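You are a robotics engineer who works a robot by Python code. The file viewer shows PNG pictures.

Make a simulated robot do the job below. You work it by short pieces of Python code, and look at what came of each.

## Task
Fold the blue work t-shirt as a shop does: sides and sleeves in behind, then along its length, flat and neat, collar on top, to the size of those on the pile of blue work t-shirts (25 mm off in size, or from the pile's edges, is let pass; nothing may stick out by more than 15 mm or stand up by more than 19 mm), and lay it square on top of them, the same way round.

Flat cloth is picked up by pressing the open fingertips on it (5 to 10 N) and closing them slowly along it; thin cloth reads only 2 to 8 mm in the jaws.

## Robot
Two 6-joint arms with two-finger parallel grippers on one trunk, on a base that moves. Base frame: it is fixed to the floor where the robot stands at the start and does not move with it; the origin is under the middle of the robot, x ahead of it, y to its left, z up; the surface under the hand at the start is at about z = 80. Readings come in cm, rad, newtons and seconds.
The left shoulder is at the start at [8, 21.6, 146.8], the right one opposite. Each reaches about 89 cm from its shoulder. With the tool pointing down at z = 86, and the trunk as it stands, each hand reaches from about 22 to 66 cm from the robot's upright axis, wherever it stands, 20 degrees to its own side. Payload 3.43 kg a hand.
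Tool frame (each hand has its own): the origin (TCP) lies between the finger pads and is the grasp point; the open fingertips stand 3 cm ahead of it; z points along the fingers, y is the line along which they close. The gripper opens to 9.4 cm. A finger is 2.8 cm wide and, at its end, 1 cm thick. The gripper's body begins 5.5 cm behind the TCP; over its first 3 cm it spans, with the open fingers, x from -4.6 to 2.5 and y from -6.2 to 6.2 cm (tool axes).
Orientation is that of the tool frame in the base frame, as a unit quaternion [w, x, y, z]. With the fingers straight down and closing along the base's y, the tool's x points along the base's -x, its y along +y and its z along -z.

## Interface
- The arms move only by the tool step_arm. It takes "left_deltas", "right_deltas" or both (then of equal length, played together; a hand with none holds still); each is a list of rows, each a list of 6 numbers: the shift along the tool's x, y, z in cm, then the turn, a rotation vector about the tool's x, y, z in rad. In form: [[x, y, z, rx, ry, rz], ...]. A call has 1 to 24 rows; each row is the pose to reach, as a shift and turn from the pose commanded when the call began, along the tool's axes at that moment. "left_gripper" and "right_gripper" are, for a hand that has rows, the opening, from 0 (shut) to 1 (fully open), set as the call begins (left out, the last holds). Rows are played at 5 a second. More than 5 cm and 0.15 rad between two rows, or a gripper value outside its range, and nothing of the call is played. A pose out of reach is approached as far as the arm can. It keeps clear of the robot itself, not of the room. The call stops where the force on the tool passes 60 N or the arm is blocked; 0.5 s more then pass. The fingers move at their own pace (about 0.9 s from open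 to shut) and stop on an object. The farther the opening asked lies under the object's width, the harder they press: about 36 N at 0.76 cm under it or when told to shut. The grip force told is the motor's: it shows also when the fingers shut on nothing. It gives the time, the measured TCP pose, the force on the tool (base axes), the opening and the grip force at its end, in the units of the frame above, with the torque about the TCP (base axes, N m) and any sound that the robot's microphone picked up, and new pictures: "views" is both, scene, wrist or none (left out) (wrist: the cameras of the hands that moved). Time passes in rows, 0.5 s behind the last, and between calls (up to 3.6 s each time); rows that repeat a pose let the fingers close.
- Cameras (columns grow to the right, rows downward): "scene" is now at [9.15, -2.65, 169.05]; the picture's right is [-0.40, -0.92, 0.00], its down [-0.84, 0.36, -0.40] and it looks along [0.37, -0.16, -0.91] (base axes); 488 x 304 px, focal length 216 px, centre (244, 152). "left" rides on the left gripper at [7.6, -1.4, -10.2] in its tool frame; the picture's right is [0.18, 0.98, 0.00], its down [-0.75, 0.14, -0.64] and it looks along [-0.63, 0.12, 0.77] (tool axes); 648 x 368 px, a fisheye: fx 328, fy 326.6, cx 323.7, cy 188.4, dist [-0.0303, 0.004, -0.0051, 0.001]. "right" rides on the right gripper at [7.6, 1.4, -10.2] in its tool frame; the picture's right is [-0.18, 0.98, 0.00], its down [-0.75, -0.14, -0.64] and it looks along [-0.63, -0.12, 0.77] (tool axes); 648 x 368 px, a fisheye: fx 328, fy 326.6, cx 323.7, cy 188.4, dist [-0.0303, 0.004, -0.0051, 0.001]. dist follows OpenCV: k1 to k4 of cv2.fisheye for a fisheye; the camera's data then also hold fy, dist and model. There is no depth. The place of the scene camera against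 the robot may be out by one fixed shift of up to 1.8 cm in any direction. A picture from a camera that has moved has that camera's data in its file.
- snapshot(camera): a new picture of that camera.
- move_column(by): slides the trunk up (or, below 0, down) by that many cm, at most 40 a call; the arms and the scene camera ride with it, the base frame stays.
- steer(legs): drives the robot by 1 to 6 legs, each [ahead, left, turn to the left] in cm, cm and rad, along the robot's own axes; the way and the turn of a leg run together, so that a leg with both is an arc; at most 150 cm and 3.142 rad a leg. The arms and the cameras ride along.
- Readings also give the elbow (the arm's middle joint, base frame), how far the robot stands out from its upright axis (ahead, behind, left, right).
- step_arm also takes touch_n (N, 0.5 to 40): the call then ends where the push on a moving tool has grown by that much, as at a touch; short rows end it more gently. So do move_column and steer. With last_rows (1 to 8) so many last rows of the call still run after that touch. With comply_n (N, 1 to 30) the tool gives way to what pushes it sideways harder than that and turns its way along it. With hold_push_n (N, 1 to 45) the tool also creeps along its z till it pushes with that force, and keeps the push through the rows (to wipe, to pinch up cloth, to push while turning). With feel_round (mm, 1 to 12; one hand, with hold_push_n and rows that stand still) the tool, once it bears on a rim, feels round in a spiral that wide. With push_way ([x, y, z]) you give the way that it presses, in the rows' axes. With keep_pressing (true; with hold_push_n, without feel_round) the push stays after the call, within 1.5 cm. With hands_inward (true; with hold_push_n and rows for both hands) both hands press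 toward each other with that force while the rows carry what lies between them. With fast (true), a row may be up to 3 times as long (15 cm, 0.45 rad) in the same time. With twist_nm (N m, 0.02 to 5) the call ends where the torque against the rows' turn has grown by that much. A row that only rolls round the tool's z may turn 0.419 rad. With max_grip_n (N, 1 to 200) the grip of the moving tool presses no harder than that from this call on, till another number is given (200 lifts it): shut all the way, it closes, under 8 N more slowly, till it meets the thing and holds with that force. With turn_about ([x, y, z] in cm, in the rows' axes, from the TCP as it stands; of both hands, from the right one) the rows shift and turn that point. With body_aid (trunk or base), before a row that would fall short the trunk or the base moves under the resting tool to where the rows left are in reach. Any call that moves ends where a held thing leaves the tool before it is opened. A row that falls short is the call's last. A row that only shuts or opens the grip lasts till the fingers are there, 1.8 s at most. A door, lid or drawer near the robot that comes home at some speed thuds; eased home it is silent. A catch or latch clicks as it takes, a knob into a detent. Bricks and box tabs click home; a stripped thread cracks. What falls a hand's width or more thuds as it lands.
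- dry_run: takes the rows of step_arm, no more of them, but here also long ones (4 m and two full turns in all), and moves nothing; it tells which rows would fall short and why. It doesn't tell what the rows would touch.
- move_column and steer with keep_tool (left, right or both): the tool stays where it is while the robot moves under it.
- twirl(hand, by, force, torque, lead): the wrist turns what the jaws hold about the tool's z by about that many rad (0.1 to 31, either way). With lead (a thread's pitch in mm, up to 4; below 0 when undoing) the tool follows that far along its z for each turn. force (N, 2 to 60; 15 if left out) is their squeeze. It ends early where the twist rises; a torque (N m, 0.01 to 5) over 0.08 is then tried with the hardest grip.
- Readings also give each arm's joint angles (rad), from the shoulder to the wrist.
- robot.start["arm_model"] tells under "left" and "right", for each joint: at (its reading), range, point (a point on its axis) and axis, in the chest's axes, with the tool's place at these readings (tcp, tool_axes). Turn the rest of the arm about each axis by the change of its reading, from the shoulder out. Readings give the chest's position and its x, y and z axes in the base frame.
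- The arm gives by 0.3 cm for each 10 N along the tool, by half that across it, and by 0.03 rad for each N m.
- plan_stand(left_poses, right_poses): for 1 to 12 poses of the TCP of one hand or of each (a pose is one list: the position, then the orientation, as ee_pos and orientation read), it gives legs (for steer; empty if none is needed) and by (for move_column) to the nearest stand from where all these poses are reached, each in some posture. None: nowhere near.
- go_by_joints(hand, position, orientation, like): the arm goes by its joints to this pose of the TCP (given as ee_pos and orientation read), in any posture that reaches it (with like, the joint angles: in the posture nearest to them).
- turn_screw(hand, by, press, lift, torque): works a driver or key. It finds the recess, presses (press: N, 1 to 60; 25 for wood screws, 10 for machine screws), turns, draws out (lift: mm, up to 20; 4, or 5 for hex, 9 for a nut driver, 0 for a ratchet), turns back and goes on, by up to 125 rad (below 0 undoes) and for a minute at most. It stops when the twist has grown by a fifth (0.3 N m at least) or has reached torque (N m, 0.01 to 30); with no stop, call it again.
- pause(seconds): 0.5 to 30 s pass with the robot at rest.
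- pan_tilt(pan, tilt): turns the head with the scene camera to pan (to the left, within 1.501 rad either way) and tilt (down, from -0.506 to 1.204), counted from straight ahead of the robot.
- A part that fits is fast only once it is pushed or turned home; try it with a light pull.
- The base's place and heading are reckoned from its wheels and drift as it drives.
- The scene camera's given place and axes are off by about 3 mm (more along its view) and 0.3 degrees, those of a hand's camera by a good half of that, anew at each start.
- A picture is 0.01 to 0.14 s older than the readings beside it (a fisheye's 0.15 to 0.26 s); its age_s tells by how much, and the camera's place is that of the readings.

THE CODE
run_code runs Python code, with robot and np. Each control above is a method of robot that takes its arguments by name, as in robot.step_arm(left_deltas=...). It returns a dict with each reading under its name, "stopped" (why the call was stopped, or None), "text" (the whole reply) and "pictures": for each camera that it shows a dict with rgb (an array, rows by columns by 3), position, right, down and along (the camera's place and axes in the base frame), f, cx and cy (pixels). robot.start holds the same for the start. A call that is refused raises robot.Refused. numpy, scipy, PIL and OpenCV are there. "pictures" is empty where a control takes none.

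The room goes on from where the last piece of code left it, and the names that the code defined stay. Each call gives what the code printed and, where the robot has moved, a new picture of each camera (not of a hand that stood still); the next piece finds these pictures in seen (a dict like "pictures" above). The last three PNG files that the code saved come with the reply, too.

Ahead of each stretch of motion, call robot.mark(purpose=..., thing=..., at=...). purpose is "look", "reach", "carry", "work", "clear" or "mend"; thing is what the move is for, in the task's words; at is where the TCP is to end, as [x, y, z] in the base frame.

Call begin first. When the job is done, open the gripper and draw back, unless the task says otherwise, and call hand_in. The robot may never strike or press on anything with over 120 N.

Request:
begin()

```text
The code runs in /workdir/runs/start0.
time: 0.0
left_ee_pos: [53.21, -0.5, 101.24]
left_orientation: [0.0, 0.0, 1.0, 0.0]
left_ft_force: [0.0, 0.0, 0.0]
left_wrist_torque: [0.0, 0.0, 0.0]
left_width: 9.4
left_gripper_force: 0.1
left_joint angles: [-0.454, 0.443, 0.0, 1.436, 0.0, -1.878, 0.454]
left_elbow: [25.0, 13.3, 115.7]
right_ee_pos: [44.79, -41.0, 101.19]
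right_orientation: [0.0, -0.001, 1.0, 0.0]
right_ft_force: [0.0, 0.0, 0.0]
right_wrist_torque: [0.0, 0.0, 0.0]
right_width: 9.4
right_gripper_force: 0.0
right_joint angles: [0.487, 0.208, 0.0, 1.784, 0.0, -1.993, -0.489]
right_elbow: [17.8, -26.8, 112.1]
trunk travel left (down, up): [-80.0, 4.0]
robot x, y, heading: [-0.12, 0.02, -0.002]
stands out: [58.0, 33.0, 31.0, 47.0]
chest position: [0.03, -0.01, 146.81]
chest axes: [[1.0, 0.0, -0.0002], [0.0, 1.0, 0.0001], [0.0002, -0.0001, 1.0]]
head pan, tilt: [-0.407, 1.155]
at 0 s; pictures: scene, right, left
```

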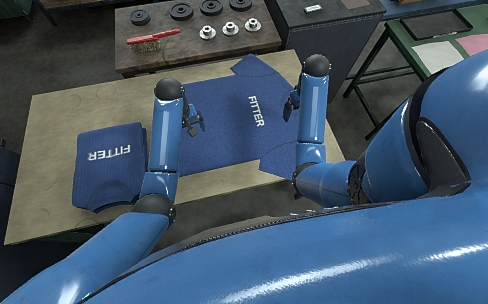

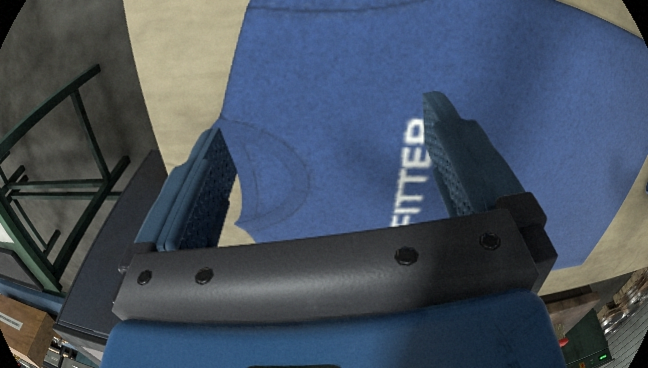

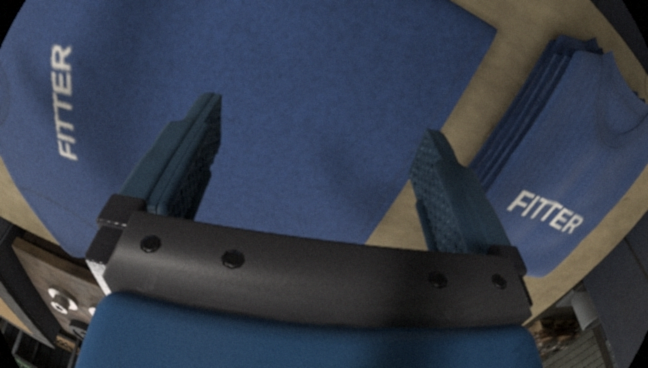

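```python
import numpy as np, cv2
from PIL import Image
s=robot.start
print(s.keys())
for k,p in s['pictures'].items():
    print(k,{a:b for a,b in p.items() if a!='rgb'})
print(s['arm_model'])
def save(img,name,scale=1):
    im=Image.fromarray(np.asarray(img).astype(np.uint8))
    if scale!=1: im=im.resize((int(im.width*scale),int(im.height*scale)),Image.LANCZOS)
    im.save(name)
save(s['pictures']['scene']['rgb'],'scene.png',3)
save(s['pictures']['left']['rgb'],'l.png',2)
save(s['pictures']['right']['rgb'],'r.png',2)
```

```text
dict_keys(['stopped', 'text', 'time', 'left_ee_pos', 'left_orientation', 'left_ft_force', 'left_wrist_torque', 'left_width', 'left_gripper_force', 'left_joint angles', 'left_elbow', 'right_ee_pos', 'right_orientation', 'right_ft_force', 'right_wrist_torque', 'right_width', 'right_gripper_force', 'right_joint angles', 'right_elbow', 'trunk travel left (down, up)', 'robot x, y, heading', 'stands out', 'chest position', 'chest axes', 'head pan, tilt', 'pictures', 'arm_model'])
scene {'position': array([  9.15,  -2.65, 169.05]), 'right': array([-0.3957, -0.9184,  0.    ]), 'down': array([-0.8402,  0.362 , -0.4038]), 'along': array([ 0.3709, -0.1598, -0.9148]), 'f': 216.4, 'cx': 244.0, 'cy': 152.0, 'age_s': 0.024}
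right {'position': array([ 37.1 , -39.59, 111.41]), 'right': array([ 0.1789,  0.9839, -0.0013]), 'down': array([ 0.7544, -0.1363,  0.6421]), 'along': array([ 0.6315, -0.1159, -0.7667]), 'f': 328.0, 'cx': 323.7, 'cy': 188.4, 'fy': 326.6, 'dist': array([-0.0303,  0.004 , -0.0051,  0.001 ]), 'model': 'fisheye', 'age_s': 0.182}
left {'position': array([ 45.67,  -1.99, 111.41]), 'right': array([-0.186 ,  0.9825, -0.0025]), 'down': array([0.7526, 0.144 , 0.6426]), 'along': array([ 0.6317,  0.1177, -0.7663]), 'f': 328.0, 'cx': 323.7, 'cy': 188.4, 'fy': 326.6, 'dist': array([-0.0303,  0.004 , -0.0051,  0.001 ]), 'model': 'fisheye', 'age_s': 0.23}
{'left': {'at': [-0.45396, 0.44296, 0.0, 1.43588, 0.00017, -1.8778, 0.45344], 'range': [[-1.8675, 1.8675], [-1.15192, 2.16421], [0.0, 0.0], [0.03491, 2.56563], [-2.86234, 2.86234], [-2.00713, 2.00713], [-3.00197, 3.00197]], 'point': [[7.96, 21.58, 10.21], [7.97, 21.58, 0.02], [12.16, 19.53, -9.8], [24.94, 13.29, -31.14], [34.65, 8.56, -31.58], [53.14, -0.47, -25.03], [53.15, -0.47, -32.03]], 'axis': [[-0.0002, 0.0001, 1.0], [-0.4386, -0.8987, 0.0], [0.0, 0.0, 0.0], [-0.4386, -0.8987, 0.0], [-0.8563, 0.4179, -0.3034], [-0.4386, -0.8987, 0.0002], [-0.0009, 0.0007, 1.0]], 'slides': [False, False, False, False, False, False, False], 'tcp': [53.16, -0.48, -45.53], 'tool_axes': [[-1.0, 0.0007, -0.0009], [0.0007, 1.0, -0.0007], [0.0009, -0.0007, -1.0]]}, 'right': {'at': [0.48625, 0.20787, 0.0, 1.78373, 0.00017, -1.99229, -0.48887], 'range': [[-1.8675, 1.8675], [-1.15192, 2.16421], [0.0, 0.0], [0.03491, 2.56563], [-2.86234, 2.86234], [-2.00713, 2.00713], [-3.00197, 3.00197]], 'point': [[7.96, -21.55, 10.21], [7.97, -21.55, 0.02], [9.95, -22.6, -10.61], [17.79, -26.74, -34.67], [27.32, -31.78, -33.9], [44.75, -40.99, -25.07], [44.74, -40.99, -32.07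]], 'axis': [[0.0002, -0.0001, -1.0], [-0.4673, -0.8841, 0.0], [0.0, 0.0, 0.0], [-0.4673, -0.8841, 0.0], [0.8069, -0.4265, 0.4087], [-0.4673, -0.8841, -0.0001], [-0.0004, 0.0003, -1.0]], 'slides': [False, False, False, False, False, False, False], 'tcp': [44.74, -40.98, -45.57], 'tool_axes': [[-1.0, -0.0026, 0.0004], [-0.0026, 1.0, 0.0003], [-0.0004, 0.0003, -1.0]]}}
at 0 s; pictures: scene.png, l.png, r.png
```

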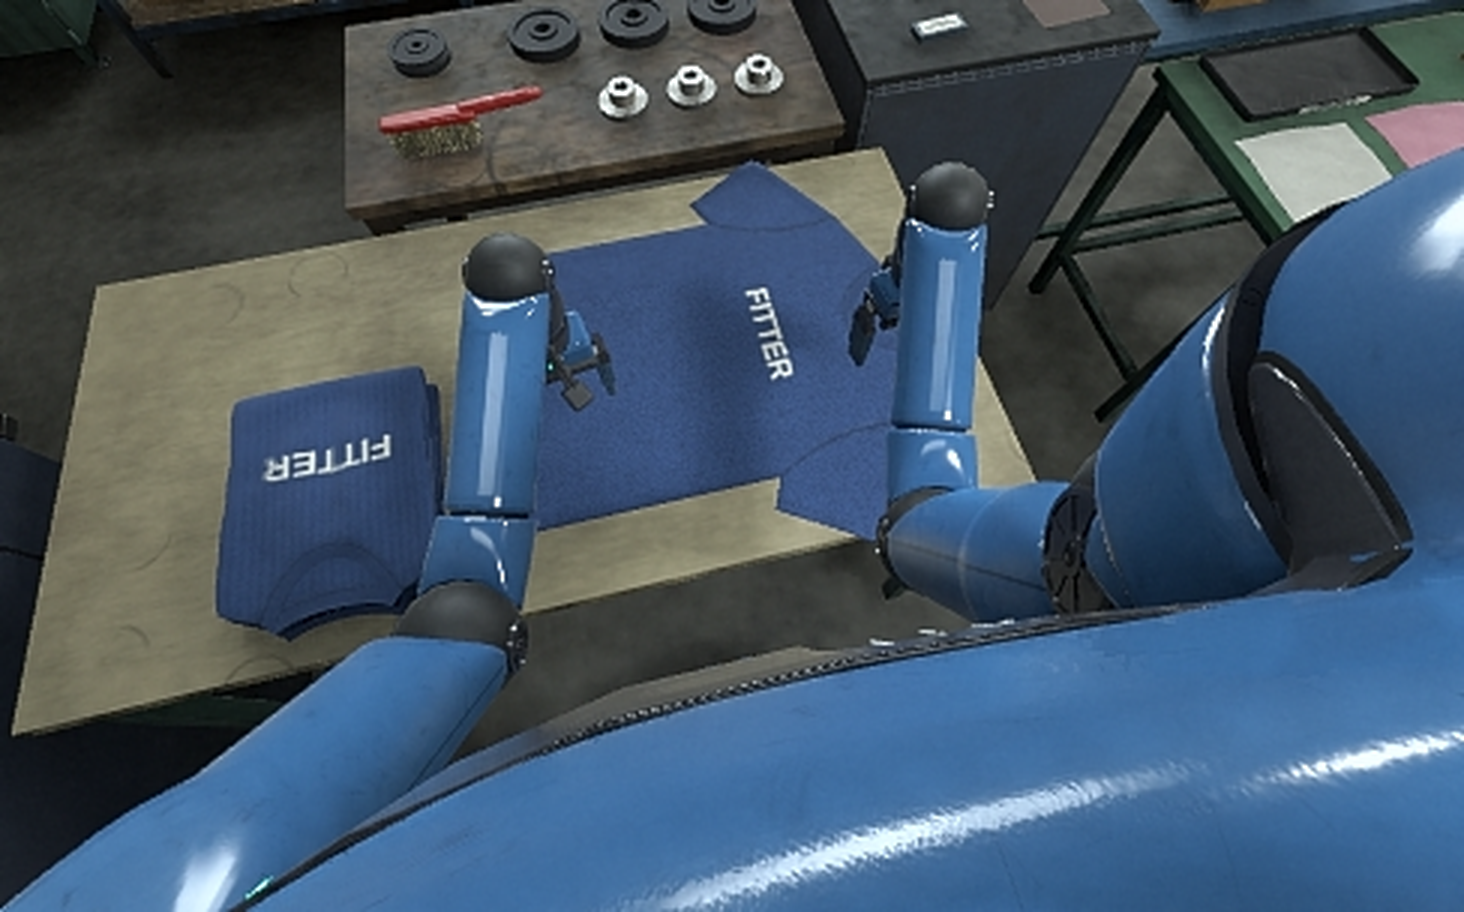

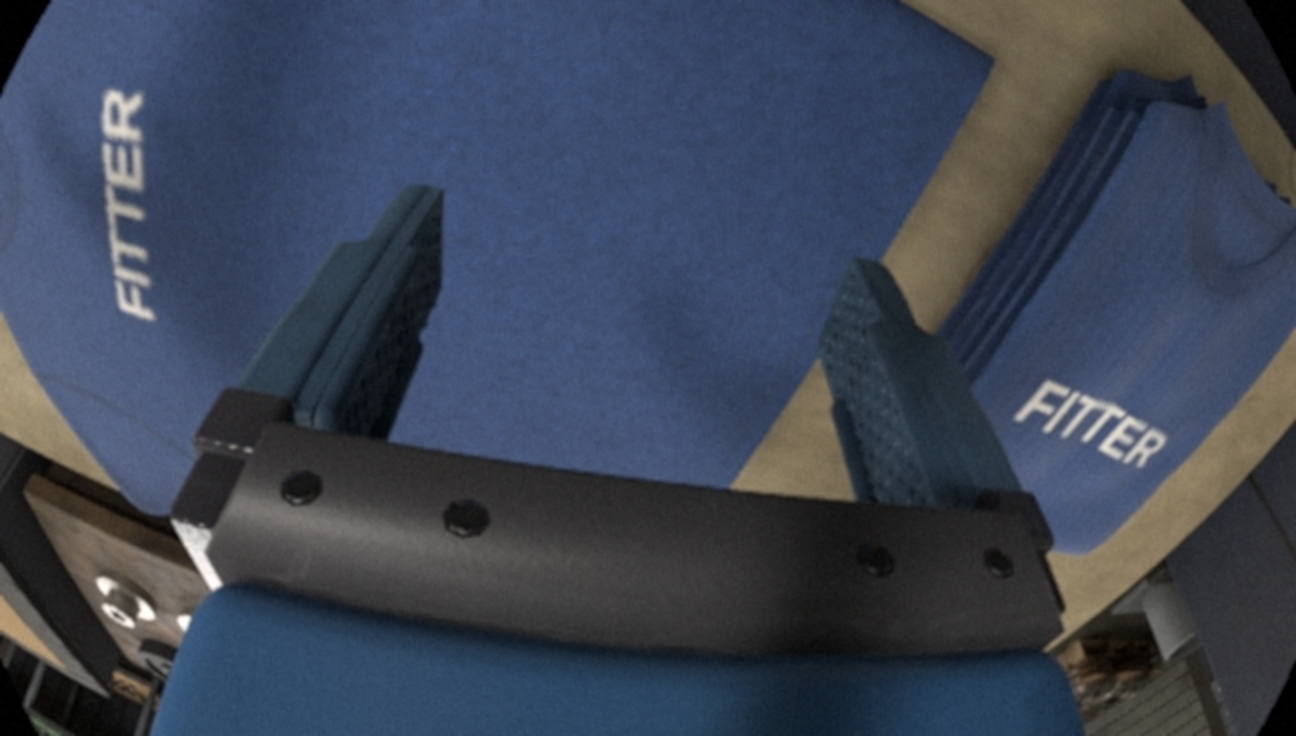

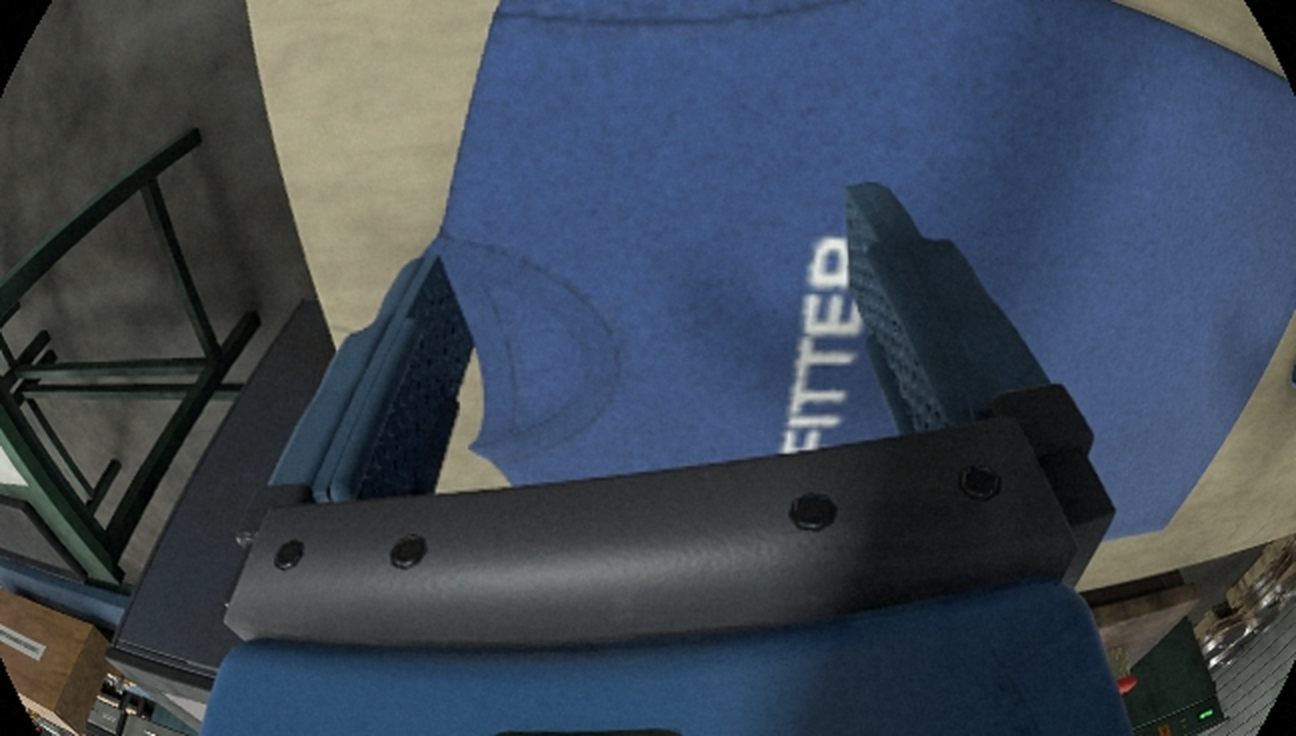

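```python
def project(p,P):
    P=np.asarray(P,float)
    d=P-np.asarray(p['position'])
    x=d@p['right'];y=d@p['down'];z=d@p['along']
    if p.get('model')=='fisheye':
        r=np.hypot(x,y); th=np.arctan2(r,z); k=p['dist']
        td=th*(1+k[0]*th**2+k[1]*th**4+k[2]*th**6+k[3]*th**8)
        sc=td/np.maximum(r,1e-9)
        u=p['cx']+p['f']*x*sc; v=p['cy']+p['fy']*y*sc
        bad=th>1.35
    else:
        u=p['cx']+p['f']*x/z; v=p['cy']+p['f']*y/z; bad=z<=0
    u=np.where(bad,-1e4,u); v=np.where(bad,-1e4,v)
    return u,v
def ray(p,u,v):
    if p.get('model')=='fisheye':
        a=(u-p['cx'])/p['f'];b=(v-p['cy'])/p['fy'];td=np.hypot(a,b);k=p['dist'];th=td
        for _ in range(20):
            th=td/(1+k[0]*th**2+k[1]*th**4+k[2]*th**6+k[3]*th**8)
        sc=np.sin(th)/max(td,1e-9)
        d=a*sc*p['right']+b*sc*p['down']+np.cos(th)*p['along']
    else:
        d=(u-p['cx'])/p['f']*p['right']+(v-p['cy'])/p['f']*p['down']+p['along']
    return d/np.linalg.norm(d)
def unproj(p,u,v,z=80):
    d=ray(p,u,v);o=np.asarray(p['position'])
    return o+d*(z-o[2])/d[2]
def ortho(p,z=80,xr=(10,100),yr=(-70,70),ppc=10,grid=True,step=10):
    # image: up=+x, left=+y
    xs=np.arange(xr[1],xr[0],-1/ppc);ys=np.arange(yr[1],yr[0],-1/ppc)
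    X,Y=np.meshgrid(xs,ys,indexing='ij')
    P=np.stack([X,Y,np.full_like(X,z)],-1)
    u,v=project(p,P)
    im=cv2.remap(np.ascontiguousarray(p['rgb']).astype(np.uint8),u.astype(np.float32),v.astype(np.float32),cv2.INTER_CUBIC)
    if grid:
        ov=im.copy()
        for x in range(int(np.ceil(xr[0]/step)*step),int(xr[1])+1,step):
            r=int(round((xr[1]-x)*ppc));cv2.line(ov,(0,r),(im.shape[1],r),(255,255,0),1)
        for y in range(int(np.ceil(yr[0]/step)*step),int(yr[1])+1,step):
            c=int(round((yr[1]-y)*ppc));cv2.line(ov,(c,0),(c,im.shape[0]),(255,255,0),1)
        im=cv2.addWeighted(ov,0.35,im,0.65,0)
        for x in range(int(np.ceil(xr[0]/step)*step),int(xr[1])+1,step):
            r=int(round((xr[1]-x)*ppc));cv2.putText(im,str(x),(2,r-2),0,0.45,(255,255,0),1)
        for y in range(int(np.ceil(yr[0]/step)*step),int(yr[1])+1,step):
            c=int(round((yr[1]-y)*ppc));cv2.putText(im,str(y),(c+2,12),0,0.45,(255,255,0),1)
    return im
P0=s['pictures']
for k in P0: save(ortho(P0[k],yr=(-70,80)),'o_'+k+'.png')
```

```text
at 0 s; pictures: o_scene.png, o_right.png, o_left.png
```

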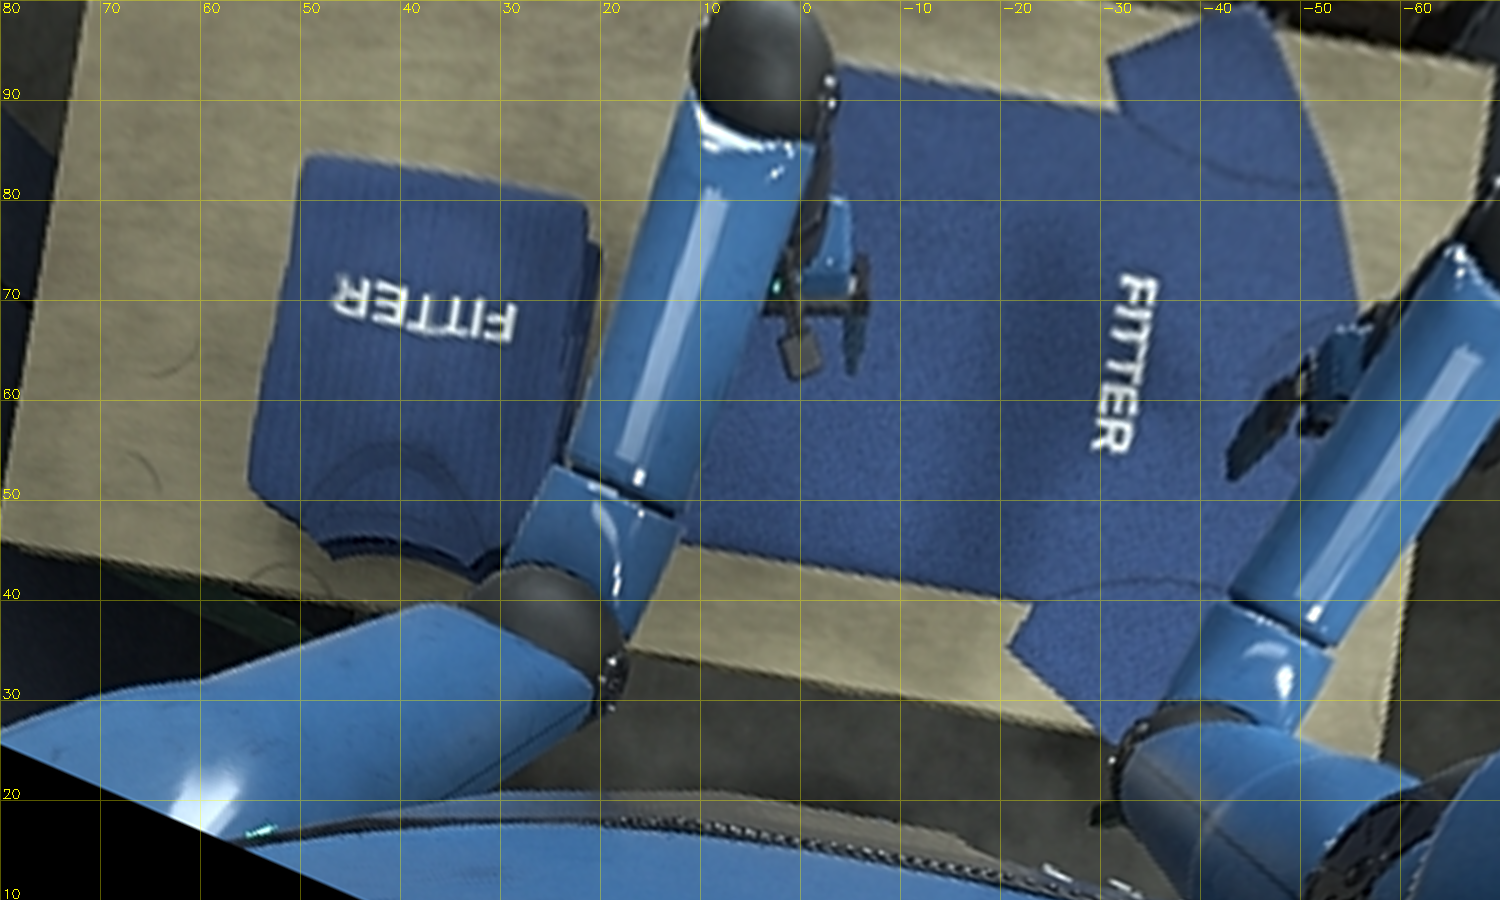

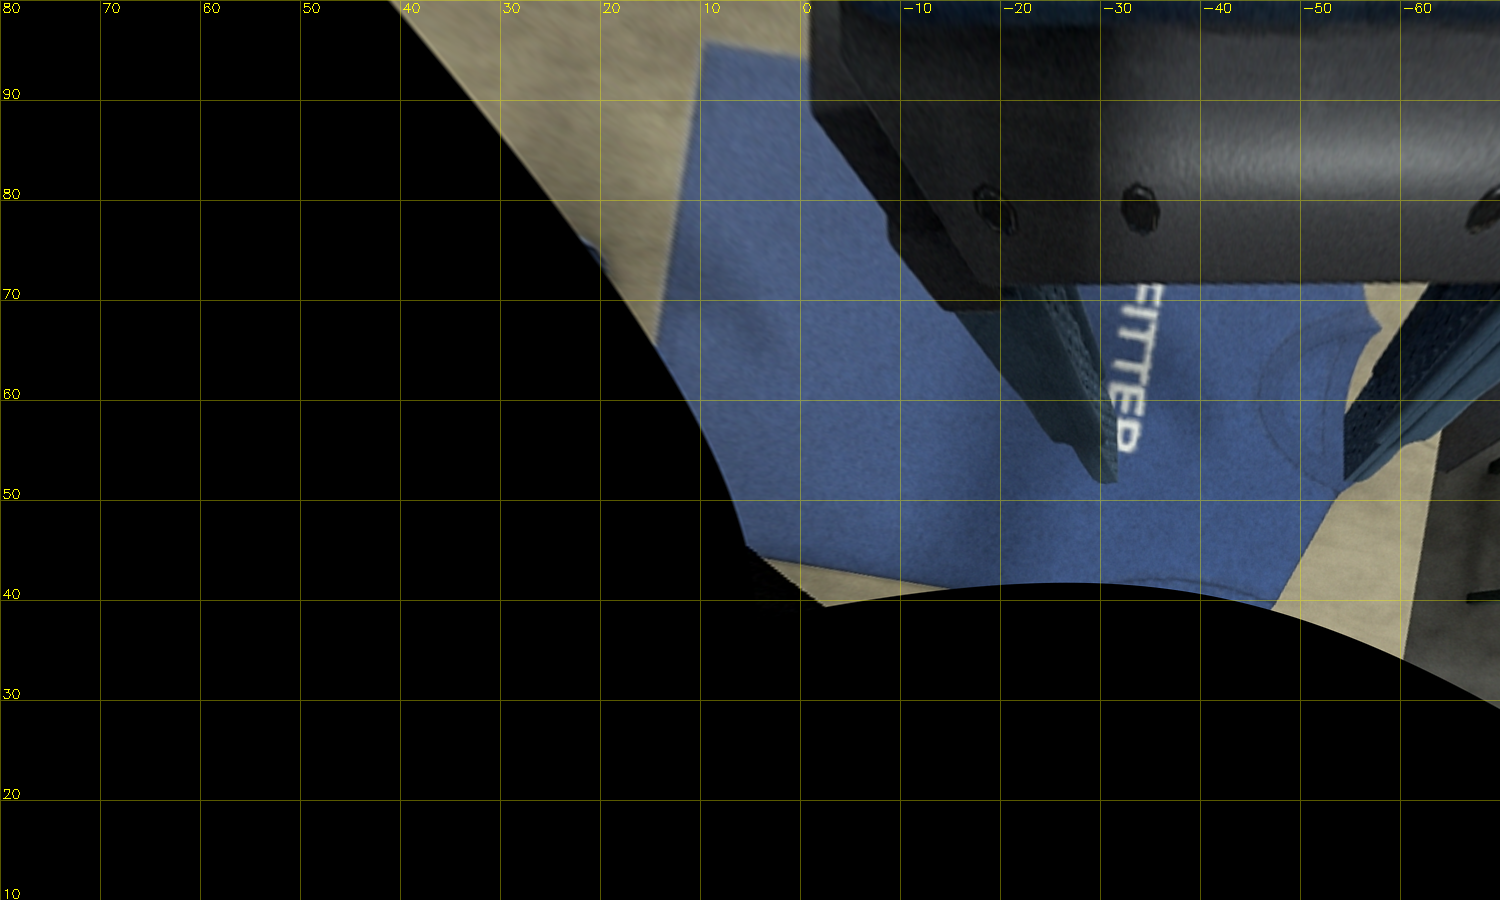

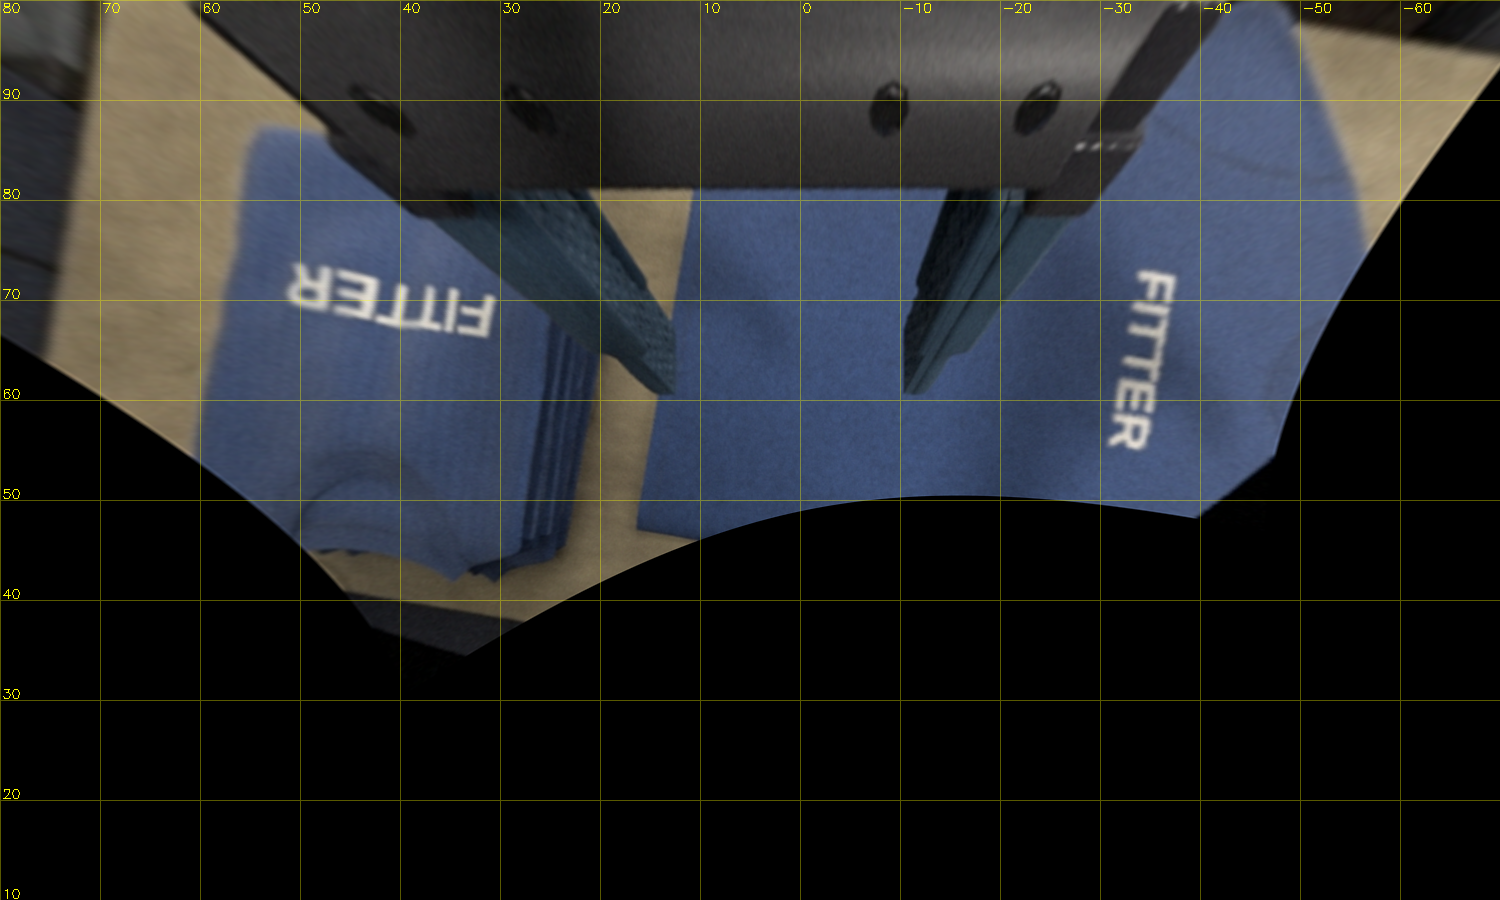

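```python
import time
def avgsnap(cam,n=6):
    ims=[];p=None
    for i in range(n):
        r=robot.snapshot(camera=cam); p=r['pictures'][cam]; ims.append(p['rgb'].astype(float))
    q=dict(p); q['rgb']=np.clip(np.mean(ims,0),0,255).astype(np.uint8); return q
A={c:avgsnap(c,4) for c in ['scene','left','right']}
for c in A: print(c,A[c]['position'],A[c]['along'])
# height of table from print seen by both hand cameras
def patch(p,z,xr,yr,ppc=10):
    im=ortho(p,z,xr,yr,ppc,grid=False).astype(np.float32); return im[...,0]
for z in [78.5,79,79.5,80,80.5,81]:
    a=patch(A['left'],z,(54,72),(-39,-29)); b=patch(A['right'],z,(58,68),(-37.0,-32.5))
    m=cv2.matchTemplate(a,b,cv2.TM_CCOEFF_NORMED); _,mx,_,loc=cv2.minMaxLoc(m)
    print(z,mx,'dy',(-29-loc[0]/10)-(-32.5),'dx',(72-loc[1]/10)-68)
save(ortho(A['scene'],80,(15,110),(-75,85),10),'a.png')
save(np.hstack([ortho(A['scene'],83.5,(35,90),(15,60),14,step=5),ortho(A['left'],83.5,(35,90),(15,60),14,step=5)]),'b.png')
```

```text
scene [  9.15  -2.65 169.05] [ 0.3709 -0.1598 -0.9148]
left [ 45.67  -1.99 111.41] [ 0.6317  0.1177 -0.7663]
right [ 37.1  -39.59 111.41] [ 0.6315 -0.1159 -0.7667]
78.5 0.6081545948982239 dy -2.0 dx -3.200000000000003
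79 0.9073624014854431 dy -2.0 dx 0.09999999999999432
79.5 0.9869080781936646 dy -1.6000000000000014 dx 0.20000000000000284
80 0.9853134751319885 dy -1.0 dx 0.4000000000000057
80.5 0.9891600012779236 dy -0.3999999999999986 dx 0.5
81 0.9894624948501587 dy 0.20000000000000284 dx 0.5999999999999943
at 0 s; pictures: a.png, b.png
```

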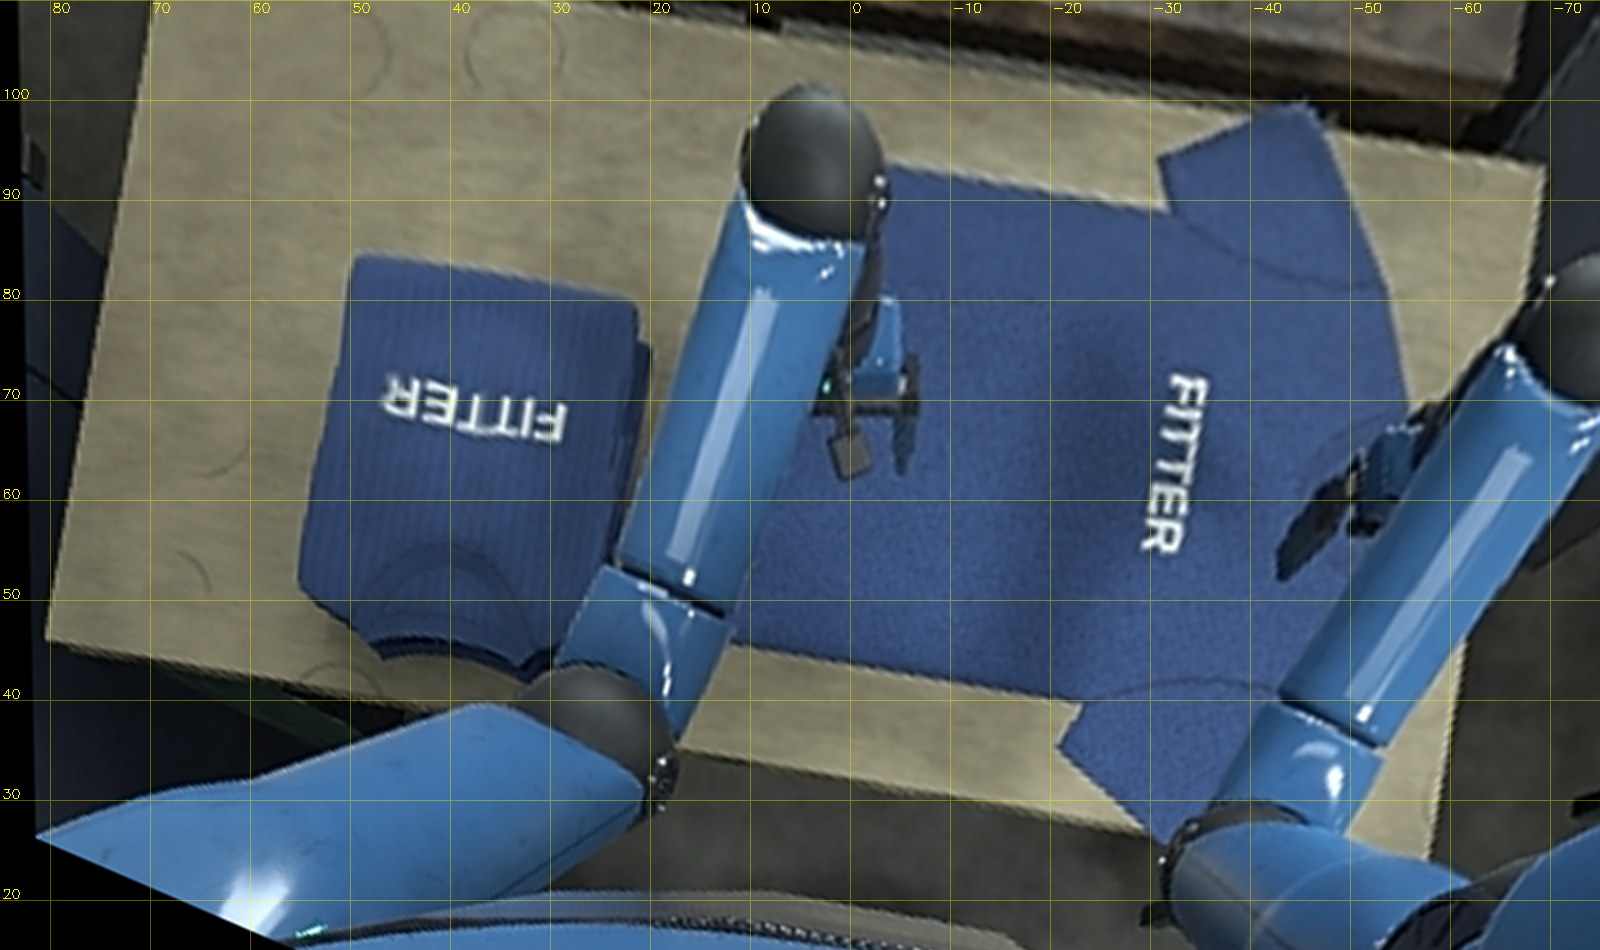

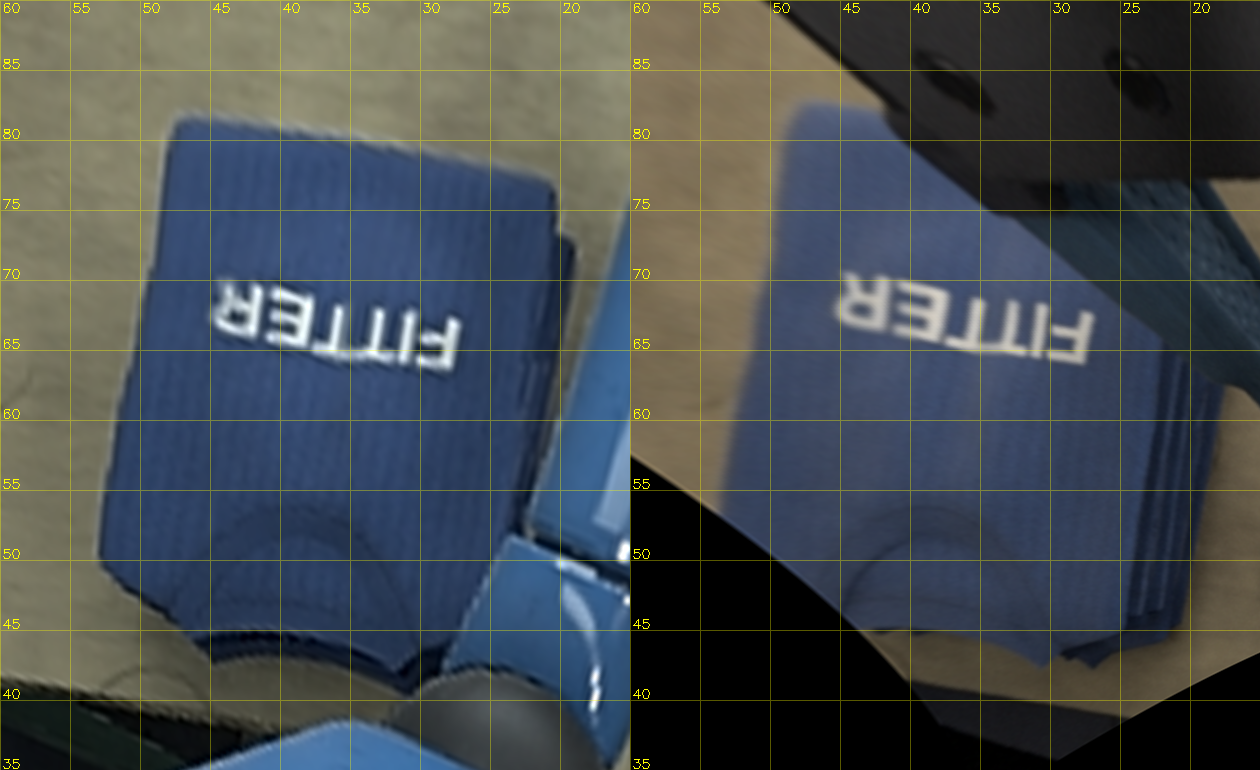

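```python
from scipy.spatial.transform import Rotation as Rot, Slerp
from scipy.optimize import least_squares
AM=robot.start['arm_model']
def fk(hand,q,full=False):
    m=AM[hand];R=np.eye(3);t=np.zeros(3);pts=[]
    for i in range(7):
        a=np.array(m['axis'][i],float);p=np.array(m['point'][i],float)
        pts.append(R@p+t)
        if np.linalg.norm(a)<.5: continue
        Ri=Rot.from_rotvec(a/np.linalg.norm(a)*(q[i]-m['at'][i])).as_matrix()
        t=t+R@(p-Ri@p);R=R@Ri
    T=np.array(m['tool_axes']).T
    if full: return R@np.array(m['tcp'])+t,R@T,pts
    return R@np.array(m['tcp'])+t,R@T
IDX=[0,1,3,4,5,6]
def ik(hand,p,R,q0=None):
    m=AM[hand];q0=np.array(m['at'] if q0 is None else q0,float)
    lo=np.array([m['range'][i][0] for i in IDX]);hi=np.array([m['range'][i][1] for i in IDX])
    def f(x):
        q=np.zeros(7);q[IDX]=x;pp,RR=fk(hand,q)
        return np.r_[pp-p,30*Rot.from_matrix(RR@R.T).as_rotvec()]
    r=least_squares(f,np.clip(q0[IDX],lo+1e-3,hi-1e-3),bounds=(lo,hi))
    q=np.zeros(7);q[IDX]=r.x
    return q,np.linalg.norm(r.fun)
def q2R(q): return Rot.from_quat([q[1],q[2],q[3],q[0]]).as_matrix()
def R2q(R):
    x,y,z,w=Rot.from_matrix(R).as_quat();return [w,x,y,z]
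def Rz(a): return Rot.from_rotvec([0,0,a]).as_matrix()
def Ry(a): return Rot.from_rotvec([0,a,0]).as_matrix()
def Rx(a): return Rot.from_rotvec([a,0,0]).as_matrix()
RD=np.diag([-1.,1,-1])
# reach test, robot frame: side-fold poses
for cz in [150,140,130,120]:
    print('chest',cz)
    for (x,z,tilt) in [(46,83.8,0),(55,97,0),(64,108,0),(64,108,-20),(45,93,-20),(35,84,-35),(30,84,-35),(58,83.8,0),(34,108,0),(34,108,-20),(56,84,20),(56,84,35)]:
        R=Ry(np.radians(tilt))@Rz(-np.pi/2)@RD
        q,e=ik('left',np.array([x,32,z-cz]),R,[0,.4,0,1.4,0,-1.8,1.5])
        print('  ',(x,z,tilt),round(e,1),np.round(q,2))
# scene offset from the print
for z in [80.8]:
    a=patch(A['scene'],z,(50,76),(-42,-24)); b=patch(A['left'],z,(53,73),(-38,-29))
    m=cv2.matchTemplate(a,b,cv2.TM_CCOEFF_NORMED); _,mx,_,loc=cv2.minMaxLoc(m)
    print('scene minus left',mx,'dy',(-24-loc[0]/10)-(-29),'dx',(76-loc[1]/10)-73)
```

```text
chest 150
   (46, 83.8, 0) 0.0 [ 0.27  0.15  0.    1.2  -0.   -1.35 -1.84]
   (55, 97, 0) 0.0 [ 0.22  0.36  0.    1.33 -0.   -1.69 -1.79]
   (64, 108, 0) 0.0 [ 0.18  0.67  0.    1.16 -0.   -1.83 -1.75]
   (64, 108, -20) 0.0 [ 0.21  0.45  0.    1.49  0.07 -1.6  -1.77]
   (45, 93, -20) 0.0 [ 0.33 -0.11  0.    1.75  0.12 -1.32 -1.92]
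   (35, 84, -35) 0.0 [ 0.6  -0.38  0.    1.61  0.49 -0.76 -2.45]
   (30, 84, -35) 0.0 [ 0.79 -0.48  0.    1.66  0.59 -0.82 -2.69]
   (58, 83.8, 0) 0.1 [ 0.21  0.74  0.    0.22 -0.   -0.95 -1.78]
   (34, 108, 0) 3.3 [ 0.38 -0.19  0.    2.28 -0.   -2.01 -1.95]
   (34, 108, -20) 0.0 [ 0.5  -0.31  0.    2.41  0.17 -1.79 -2.01]
   (56, 84, 20) 3.9 [ 0.19  0.77  0.    0.22 -0.07 -1.26 -1.73]
   (56, 84, 35) 8.1 [ 0.17  0.78  0.    0.22 -0.1  -1.45 -1.72]
chest 140
   (46, 83.8, 0) 0.0 [ 0.27  0.1   0.    1.58 -0.   -1.68 -1.84]
   (55, 97, 0) 0.0 [ 0.22  0.4   0.    1.58 -0.   -1.98 -1.79]
   (64, 108, 0) 2.0 [ 0.18  0.77  0.    1.27 -0.   -2.01 -1.75]
   (64, 108, -20) 0.0 [ 0.21  0.56  0.    1.65  0.07 -1.87 -1.75]
   (45, 93, -20) 0.0 [ 0.33 -0.07  0.    2.04  0.11 -1.63 -1.88]
   (35, 84, -35) 0.0 [ 0.6  -0.47  0.    1.99  0.39 -1.03 -2.29]
   (30, 84, -35) 0.0 [ 0.79 -0.58  0.    2.05  0.48 -1.07 -2.51]
   (58, 83.8, 0) 0.0 [ 0.21  0.46  0.    1.07 -0.   -1.53 -1.78]
   (34, 108, 0) 10.1 [ 0.38 -0.24  0.    2.49 -0.   -2.01 -1.95]
   (34, 108, -20) 3.3 [ 0.5  -0.19  0.    2.57  0.19 -2.01 -1.95]
   (56, 84, 20) 0.0 [ 0.19  0.7   0.    0.62 -0.06 -1.67 -1.75]
   (56, 84, 35) 3.2 [ 0.17  0.9   0.    0.22 -0.1  -1.66 -1.73]
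chest 130
   (46, 83.8, 0) 0.0 [ 0.27  0.15  0.    1.85 -0.   -1.99 -1.84]
   (55, 97, 0) 6.3 [ 0.22  0.46  0.    1.68 -0.   -2.01 -1.79]
   (64, 108, 0) 7.3 [ 0.18  1.01  0.    1.04 -0.   -2.01 -1.75]
   (64, 108, -20) 2.3 [ 0.21  0.7   0.    1.69  0.08 -2.01 -1.73]
   (45, 93, -20) 0.0 [ 0.33  0.05  0.    2.24  0.12 -1.96 -1.84]
   (35, 84, -35) 0.0 [ 0.6  -0.47  0.    2.31  0.34 -1.33 -2.17]
   (30, 84, -35) 0.0 [ 0.79 -0.59  0.    2.37  0.43 -1.34 -2.37]
   (58, 83.8, 0) 0.0 [ 0.21  0.46  0.    1.38 -0.   -1.84 -1.78]
   (34, 108, 0) 17.1 [ 0.38 -0.18  0.    2.57 -0.   -2.01 -1.95]
   (34, 108, -20) 11.4 [ 0.5  -0.07  0.    2.57  0.24 -2.01 -1.91]
   (56, 84, 20) 1.0 [ 0.19  0.64  0.    1.03 -0.07 -2.01 -1.78]
   (56, 84, 35) 0.2 [ 0.17  0.87  0.    0.53 -0.11 -2.01 -1.76]
chest 120
   (46, 83.8, 0) 6.7 [ 0.27  0.15  0.    2.01 -0.   -2.01 -1.84]
   (55, 97, 0) 12.8 [ 0.22  0.55  0.    1.72 -0.   -2.01 -1.79]
   (64, 108, 0) 9.0 [ 0.18  1.57  0.    0.29 -0.   -2.01 -1.75]
   (64, 108, -20) 7.3 [ 0.21  0.88  0.    1.62  0.1  -2.01 -1.72]
   (45, 93, -20) 5.8 [ 0.33  0.11  0.    2.37  0.14 -2.01 -1.81]
   (35, 84, -35) 0.1 [ 0.6  -0.36  0.    2.57  0.33 -1.68 -2.04]
   (30, 84, -35) 2.5 [ 0.82 -0.46  0.    2.57  0.46 -1.66 -2.25]
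   (58, 83.8, 0) 2.8 [ 0.21  0.54  0.    1.52 -0.   -2.01 -1.78]
   (34, 108, 0) 24.7 [ 0.38 -0.05  0.    2.57 -0.   -2.01 -1.95]
   (34, 108, -20) 19.0 [ 0.54  0.08  0.    2.57  0.34 -2.01 -1.86]
   (56, 84, 20) 7.4 [ 0.19  0.93  0.    0.68 -0.07 -2.01 -1.78]
   (56, 84, 35) 3.7 [ 0.17  1.24  0.    0.03 -0.1  -1.95 -1.74]
scene minus left 0.9679330587387085 dy 1.1999999999999993 dx -0.5
at 0 s; pictures: none, as the robot has not moved
```

```python
ZC=80.8
def fixscene(p,off=(0.3,-1.1,0)):
    q=dict(p);q['position']=np.asarray(p['position'])+np.array(off);return q
def frame_ortho(p,o,ang,z,ur,vr,ppc=10,grid=True,step=5):
    # view in a frame with origin o, u axis at heading ang (up in picture), v to the left
    q=dict(p);R=Rz(-ang)
    q['position']=R@(np.asarray(p['position'])-np.array([o[0],o[1],0]))
    for k in ['right','down','along']: q[k]=R@np.asarray(p[k])
    return ortho(q,z,ur,vr,ppc,grid,step)
ang=np.radians(-9.2);o=(70.4,12.4)
save(frame_ortho(fixscene(A['scene']),o,ang,ZC,(-42,42),(-80,10),14),'a.png')
save(frame_ortho(A['left'],o,ang,ZC,(-42,42),(-80,10),14),'b.png')
save(frame_ortho(A['right'],o,ang,ZC,(-42,42),(-80,10),14),'c.png')
```

```text
at 0 s; pictures: a.png, b.png, c.png
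```

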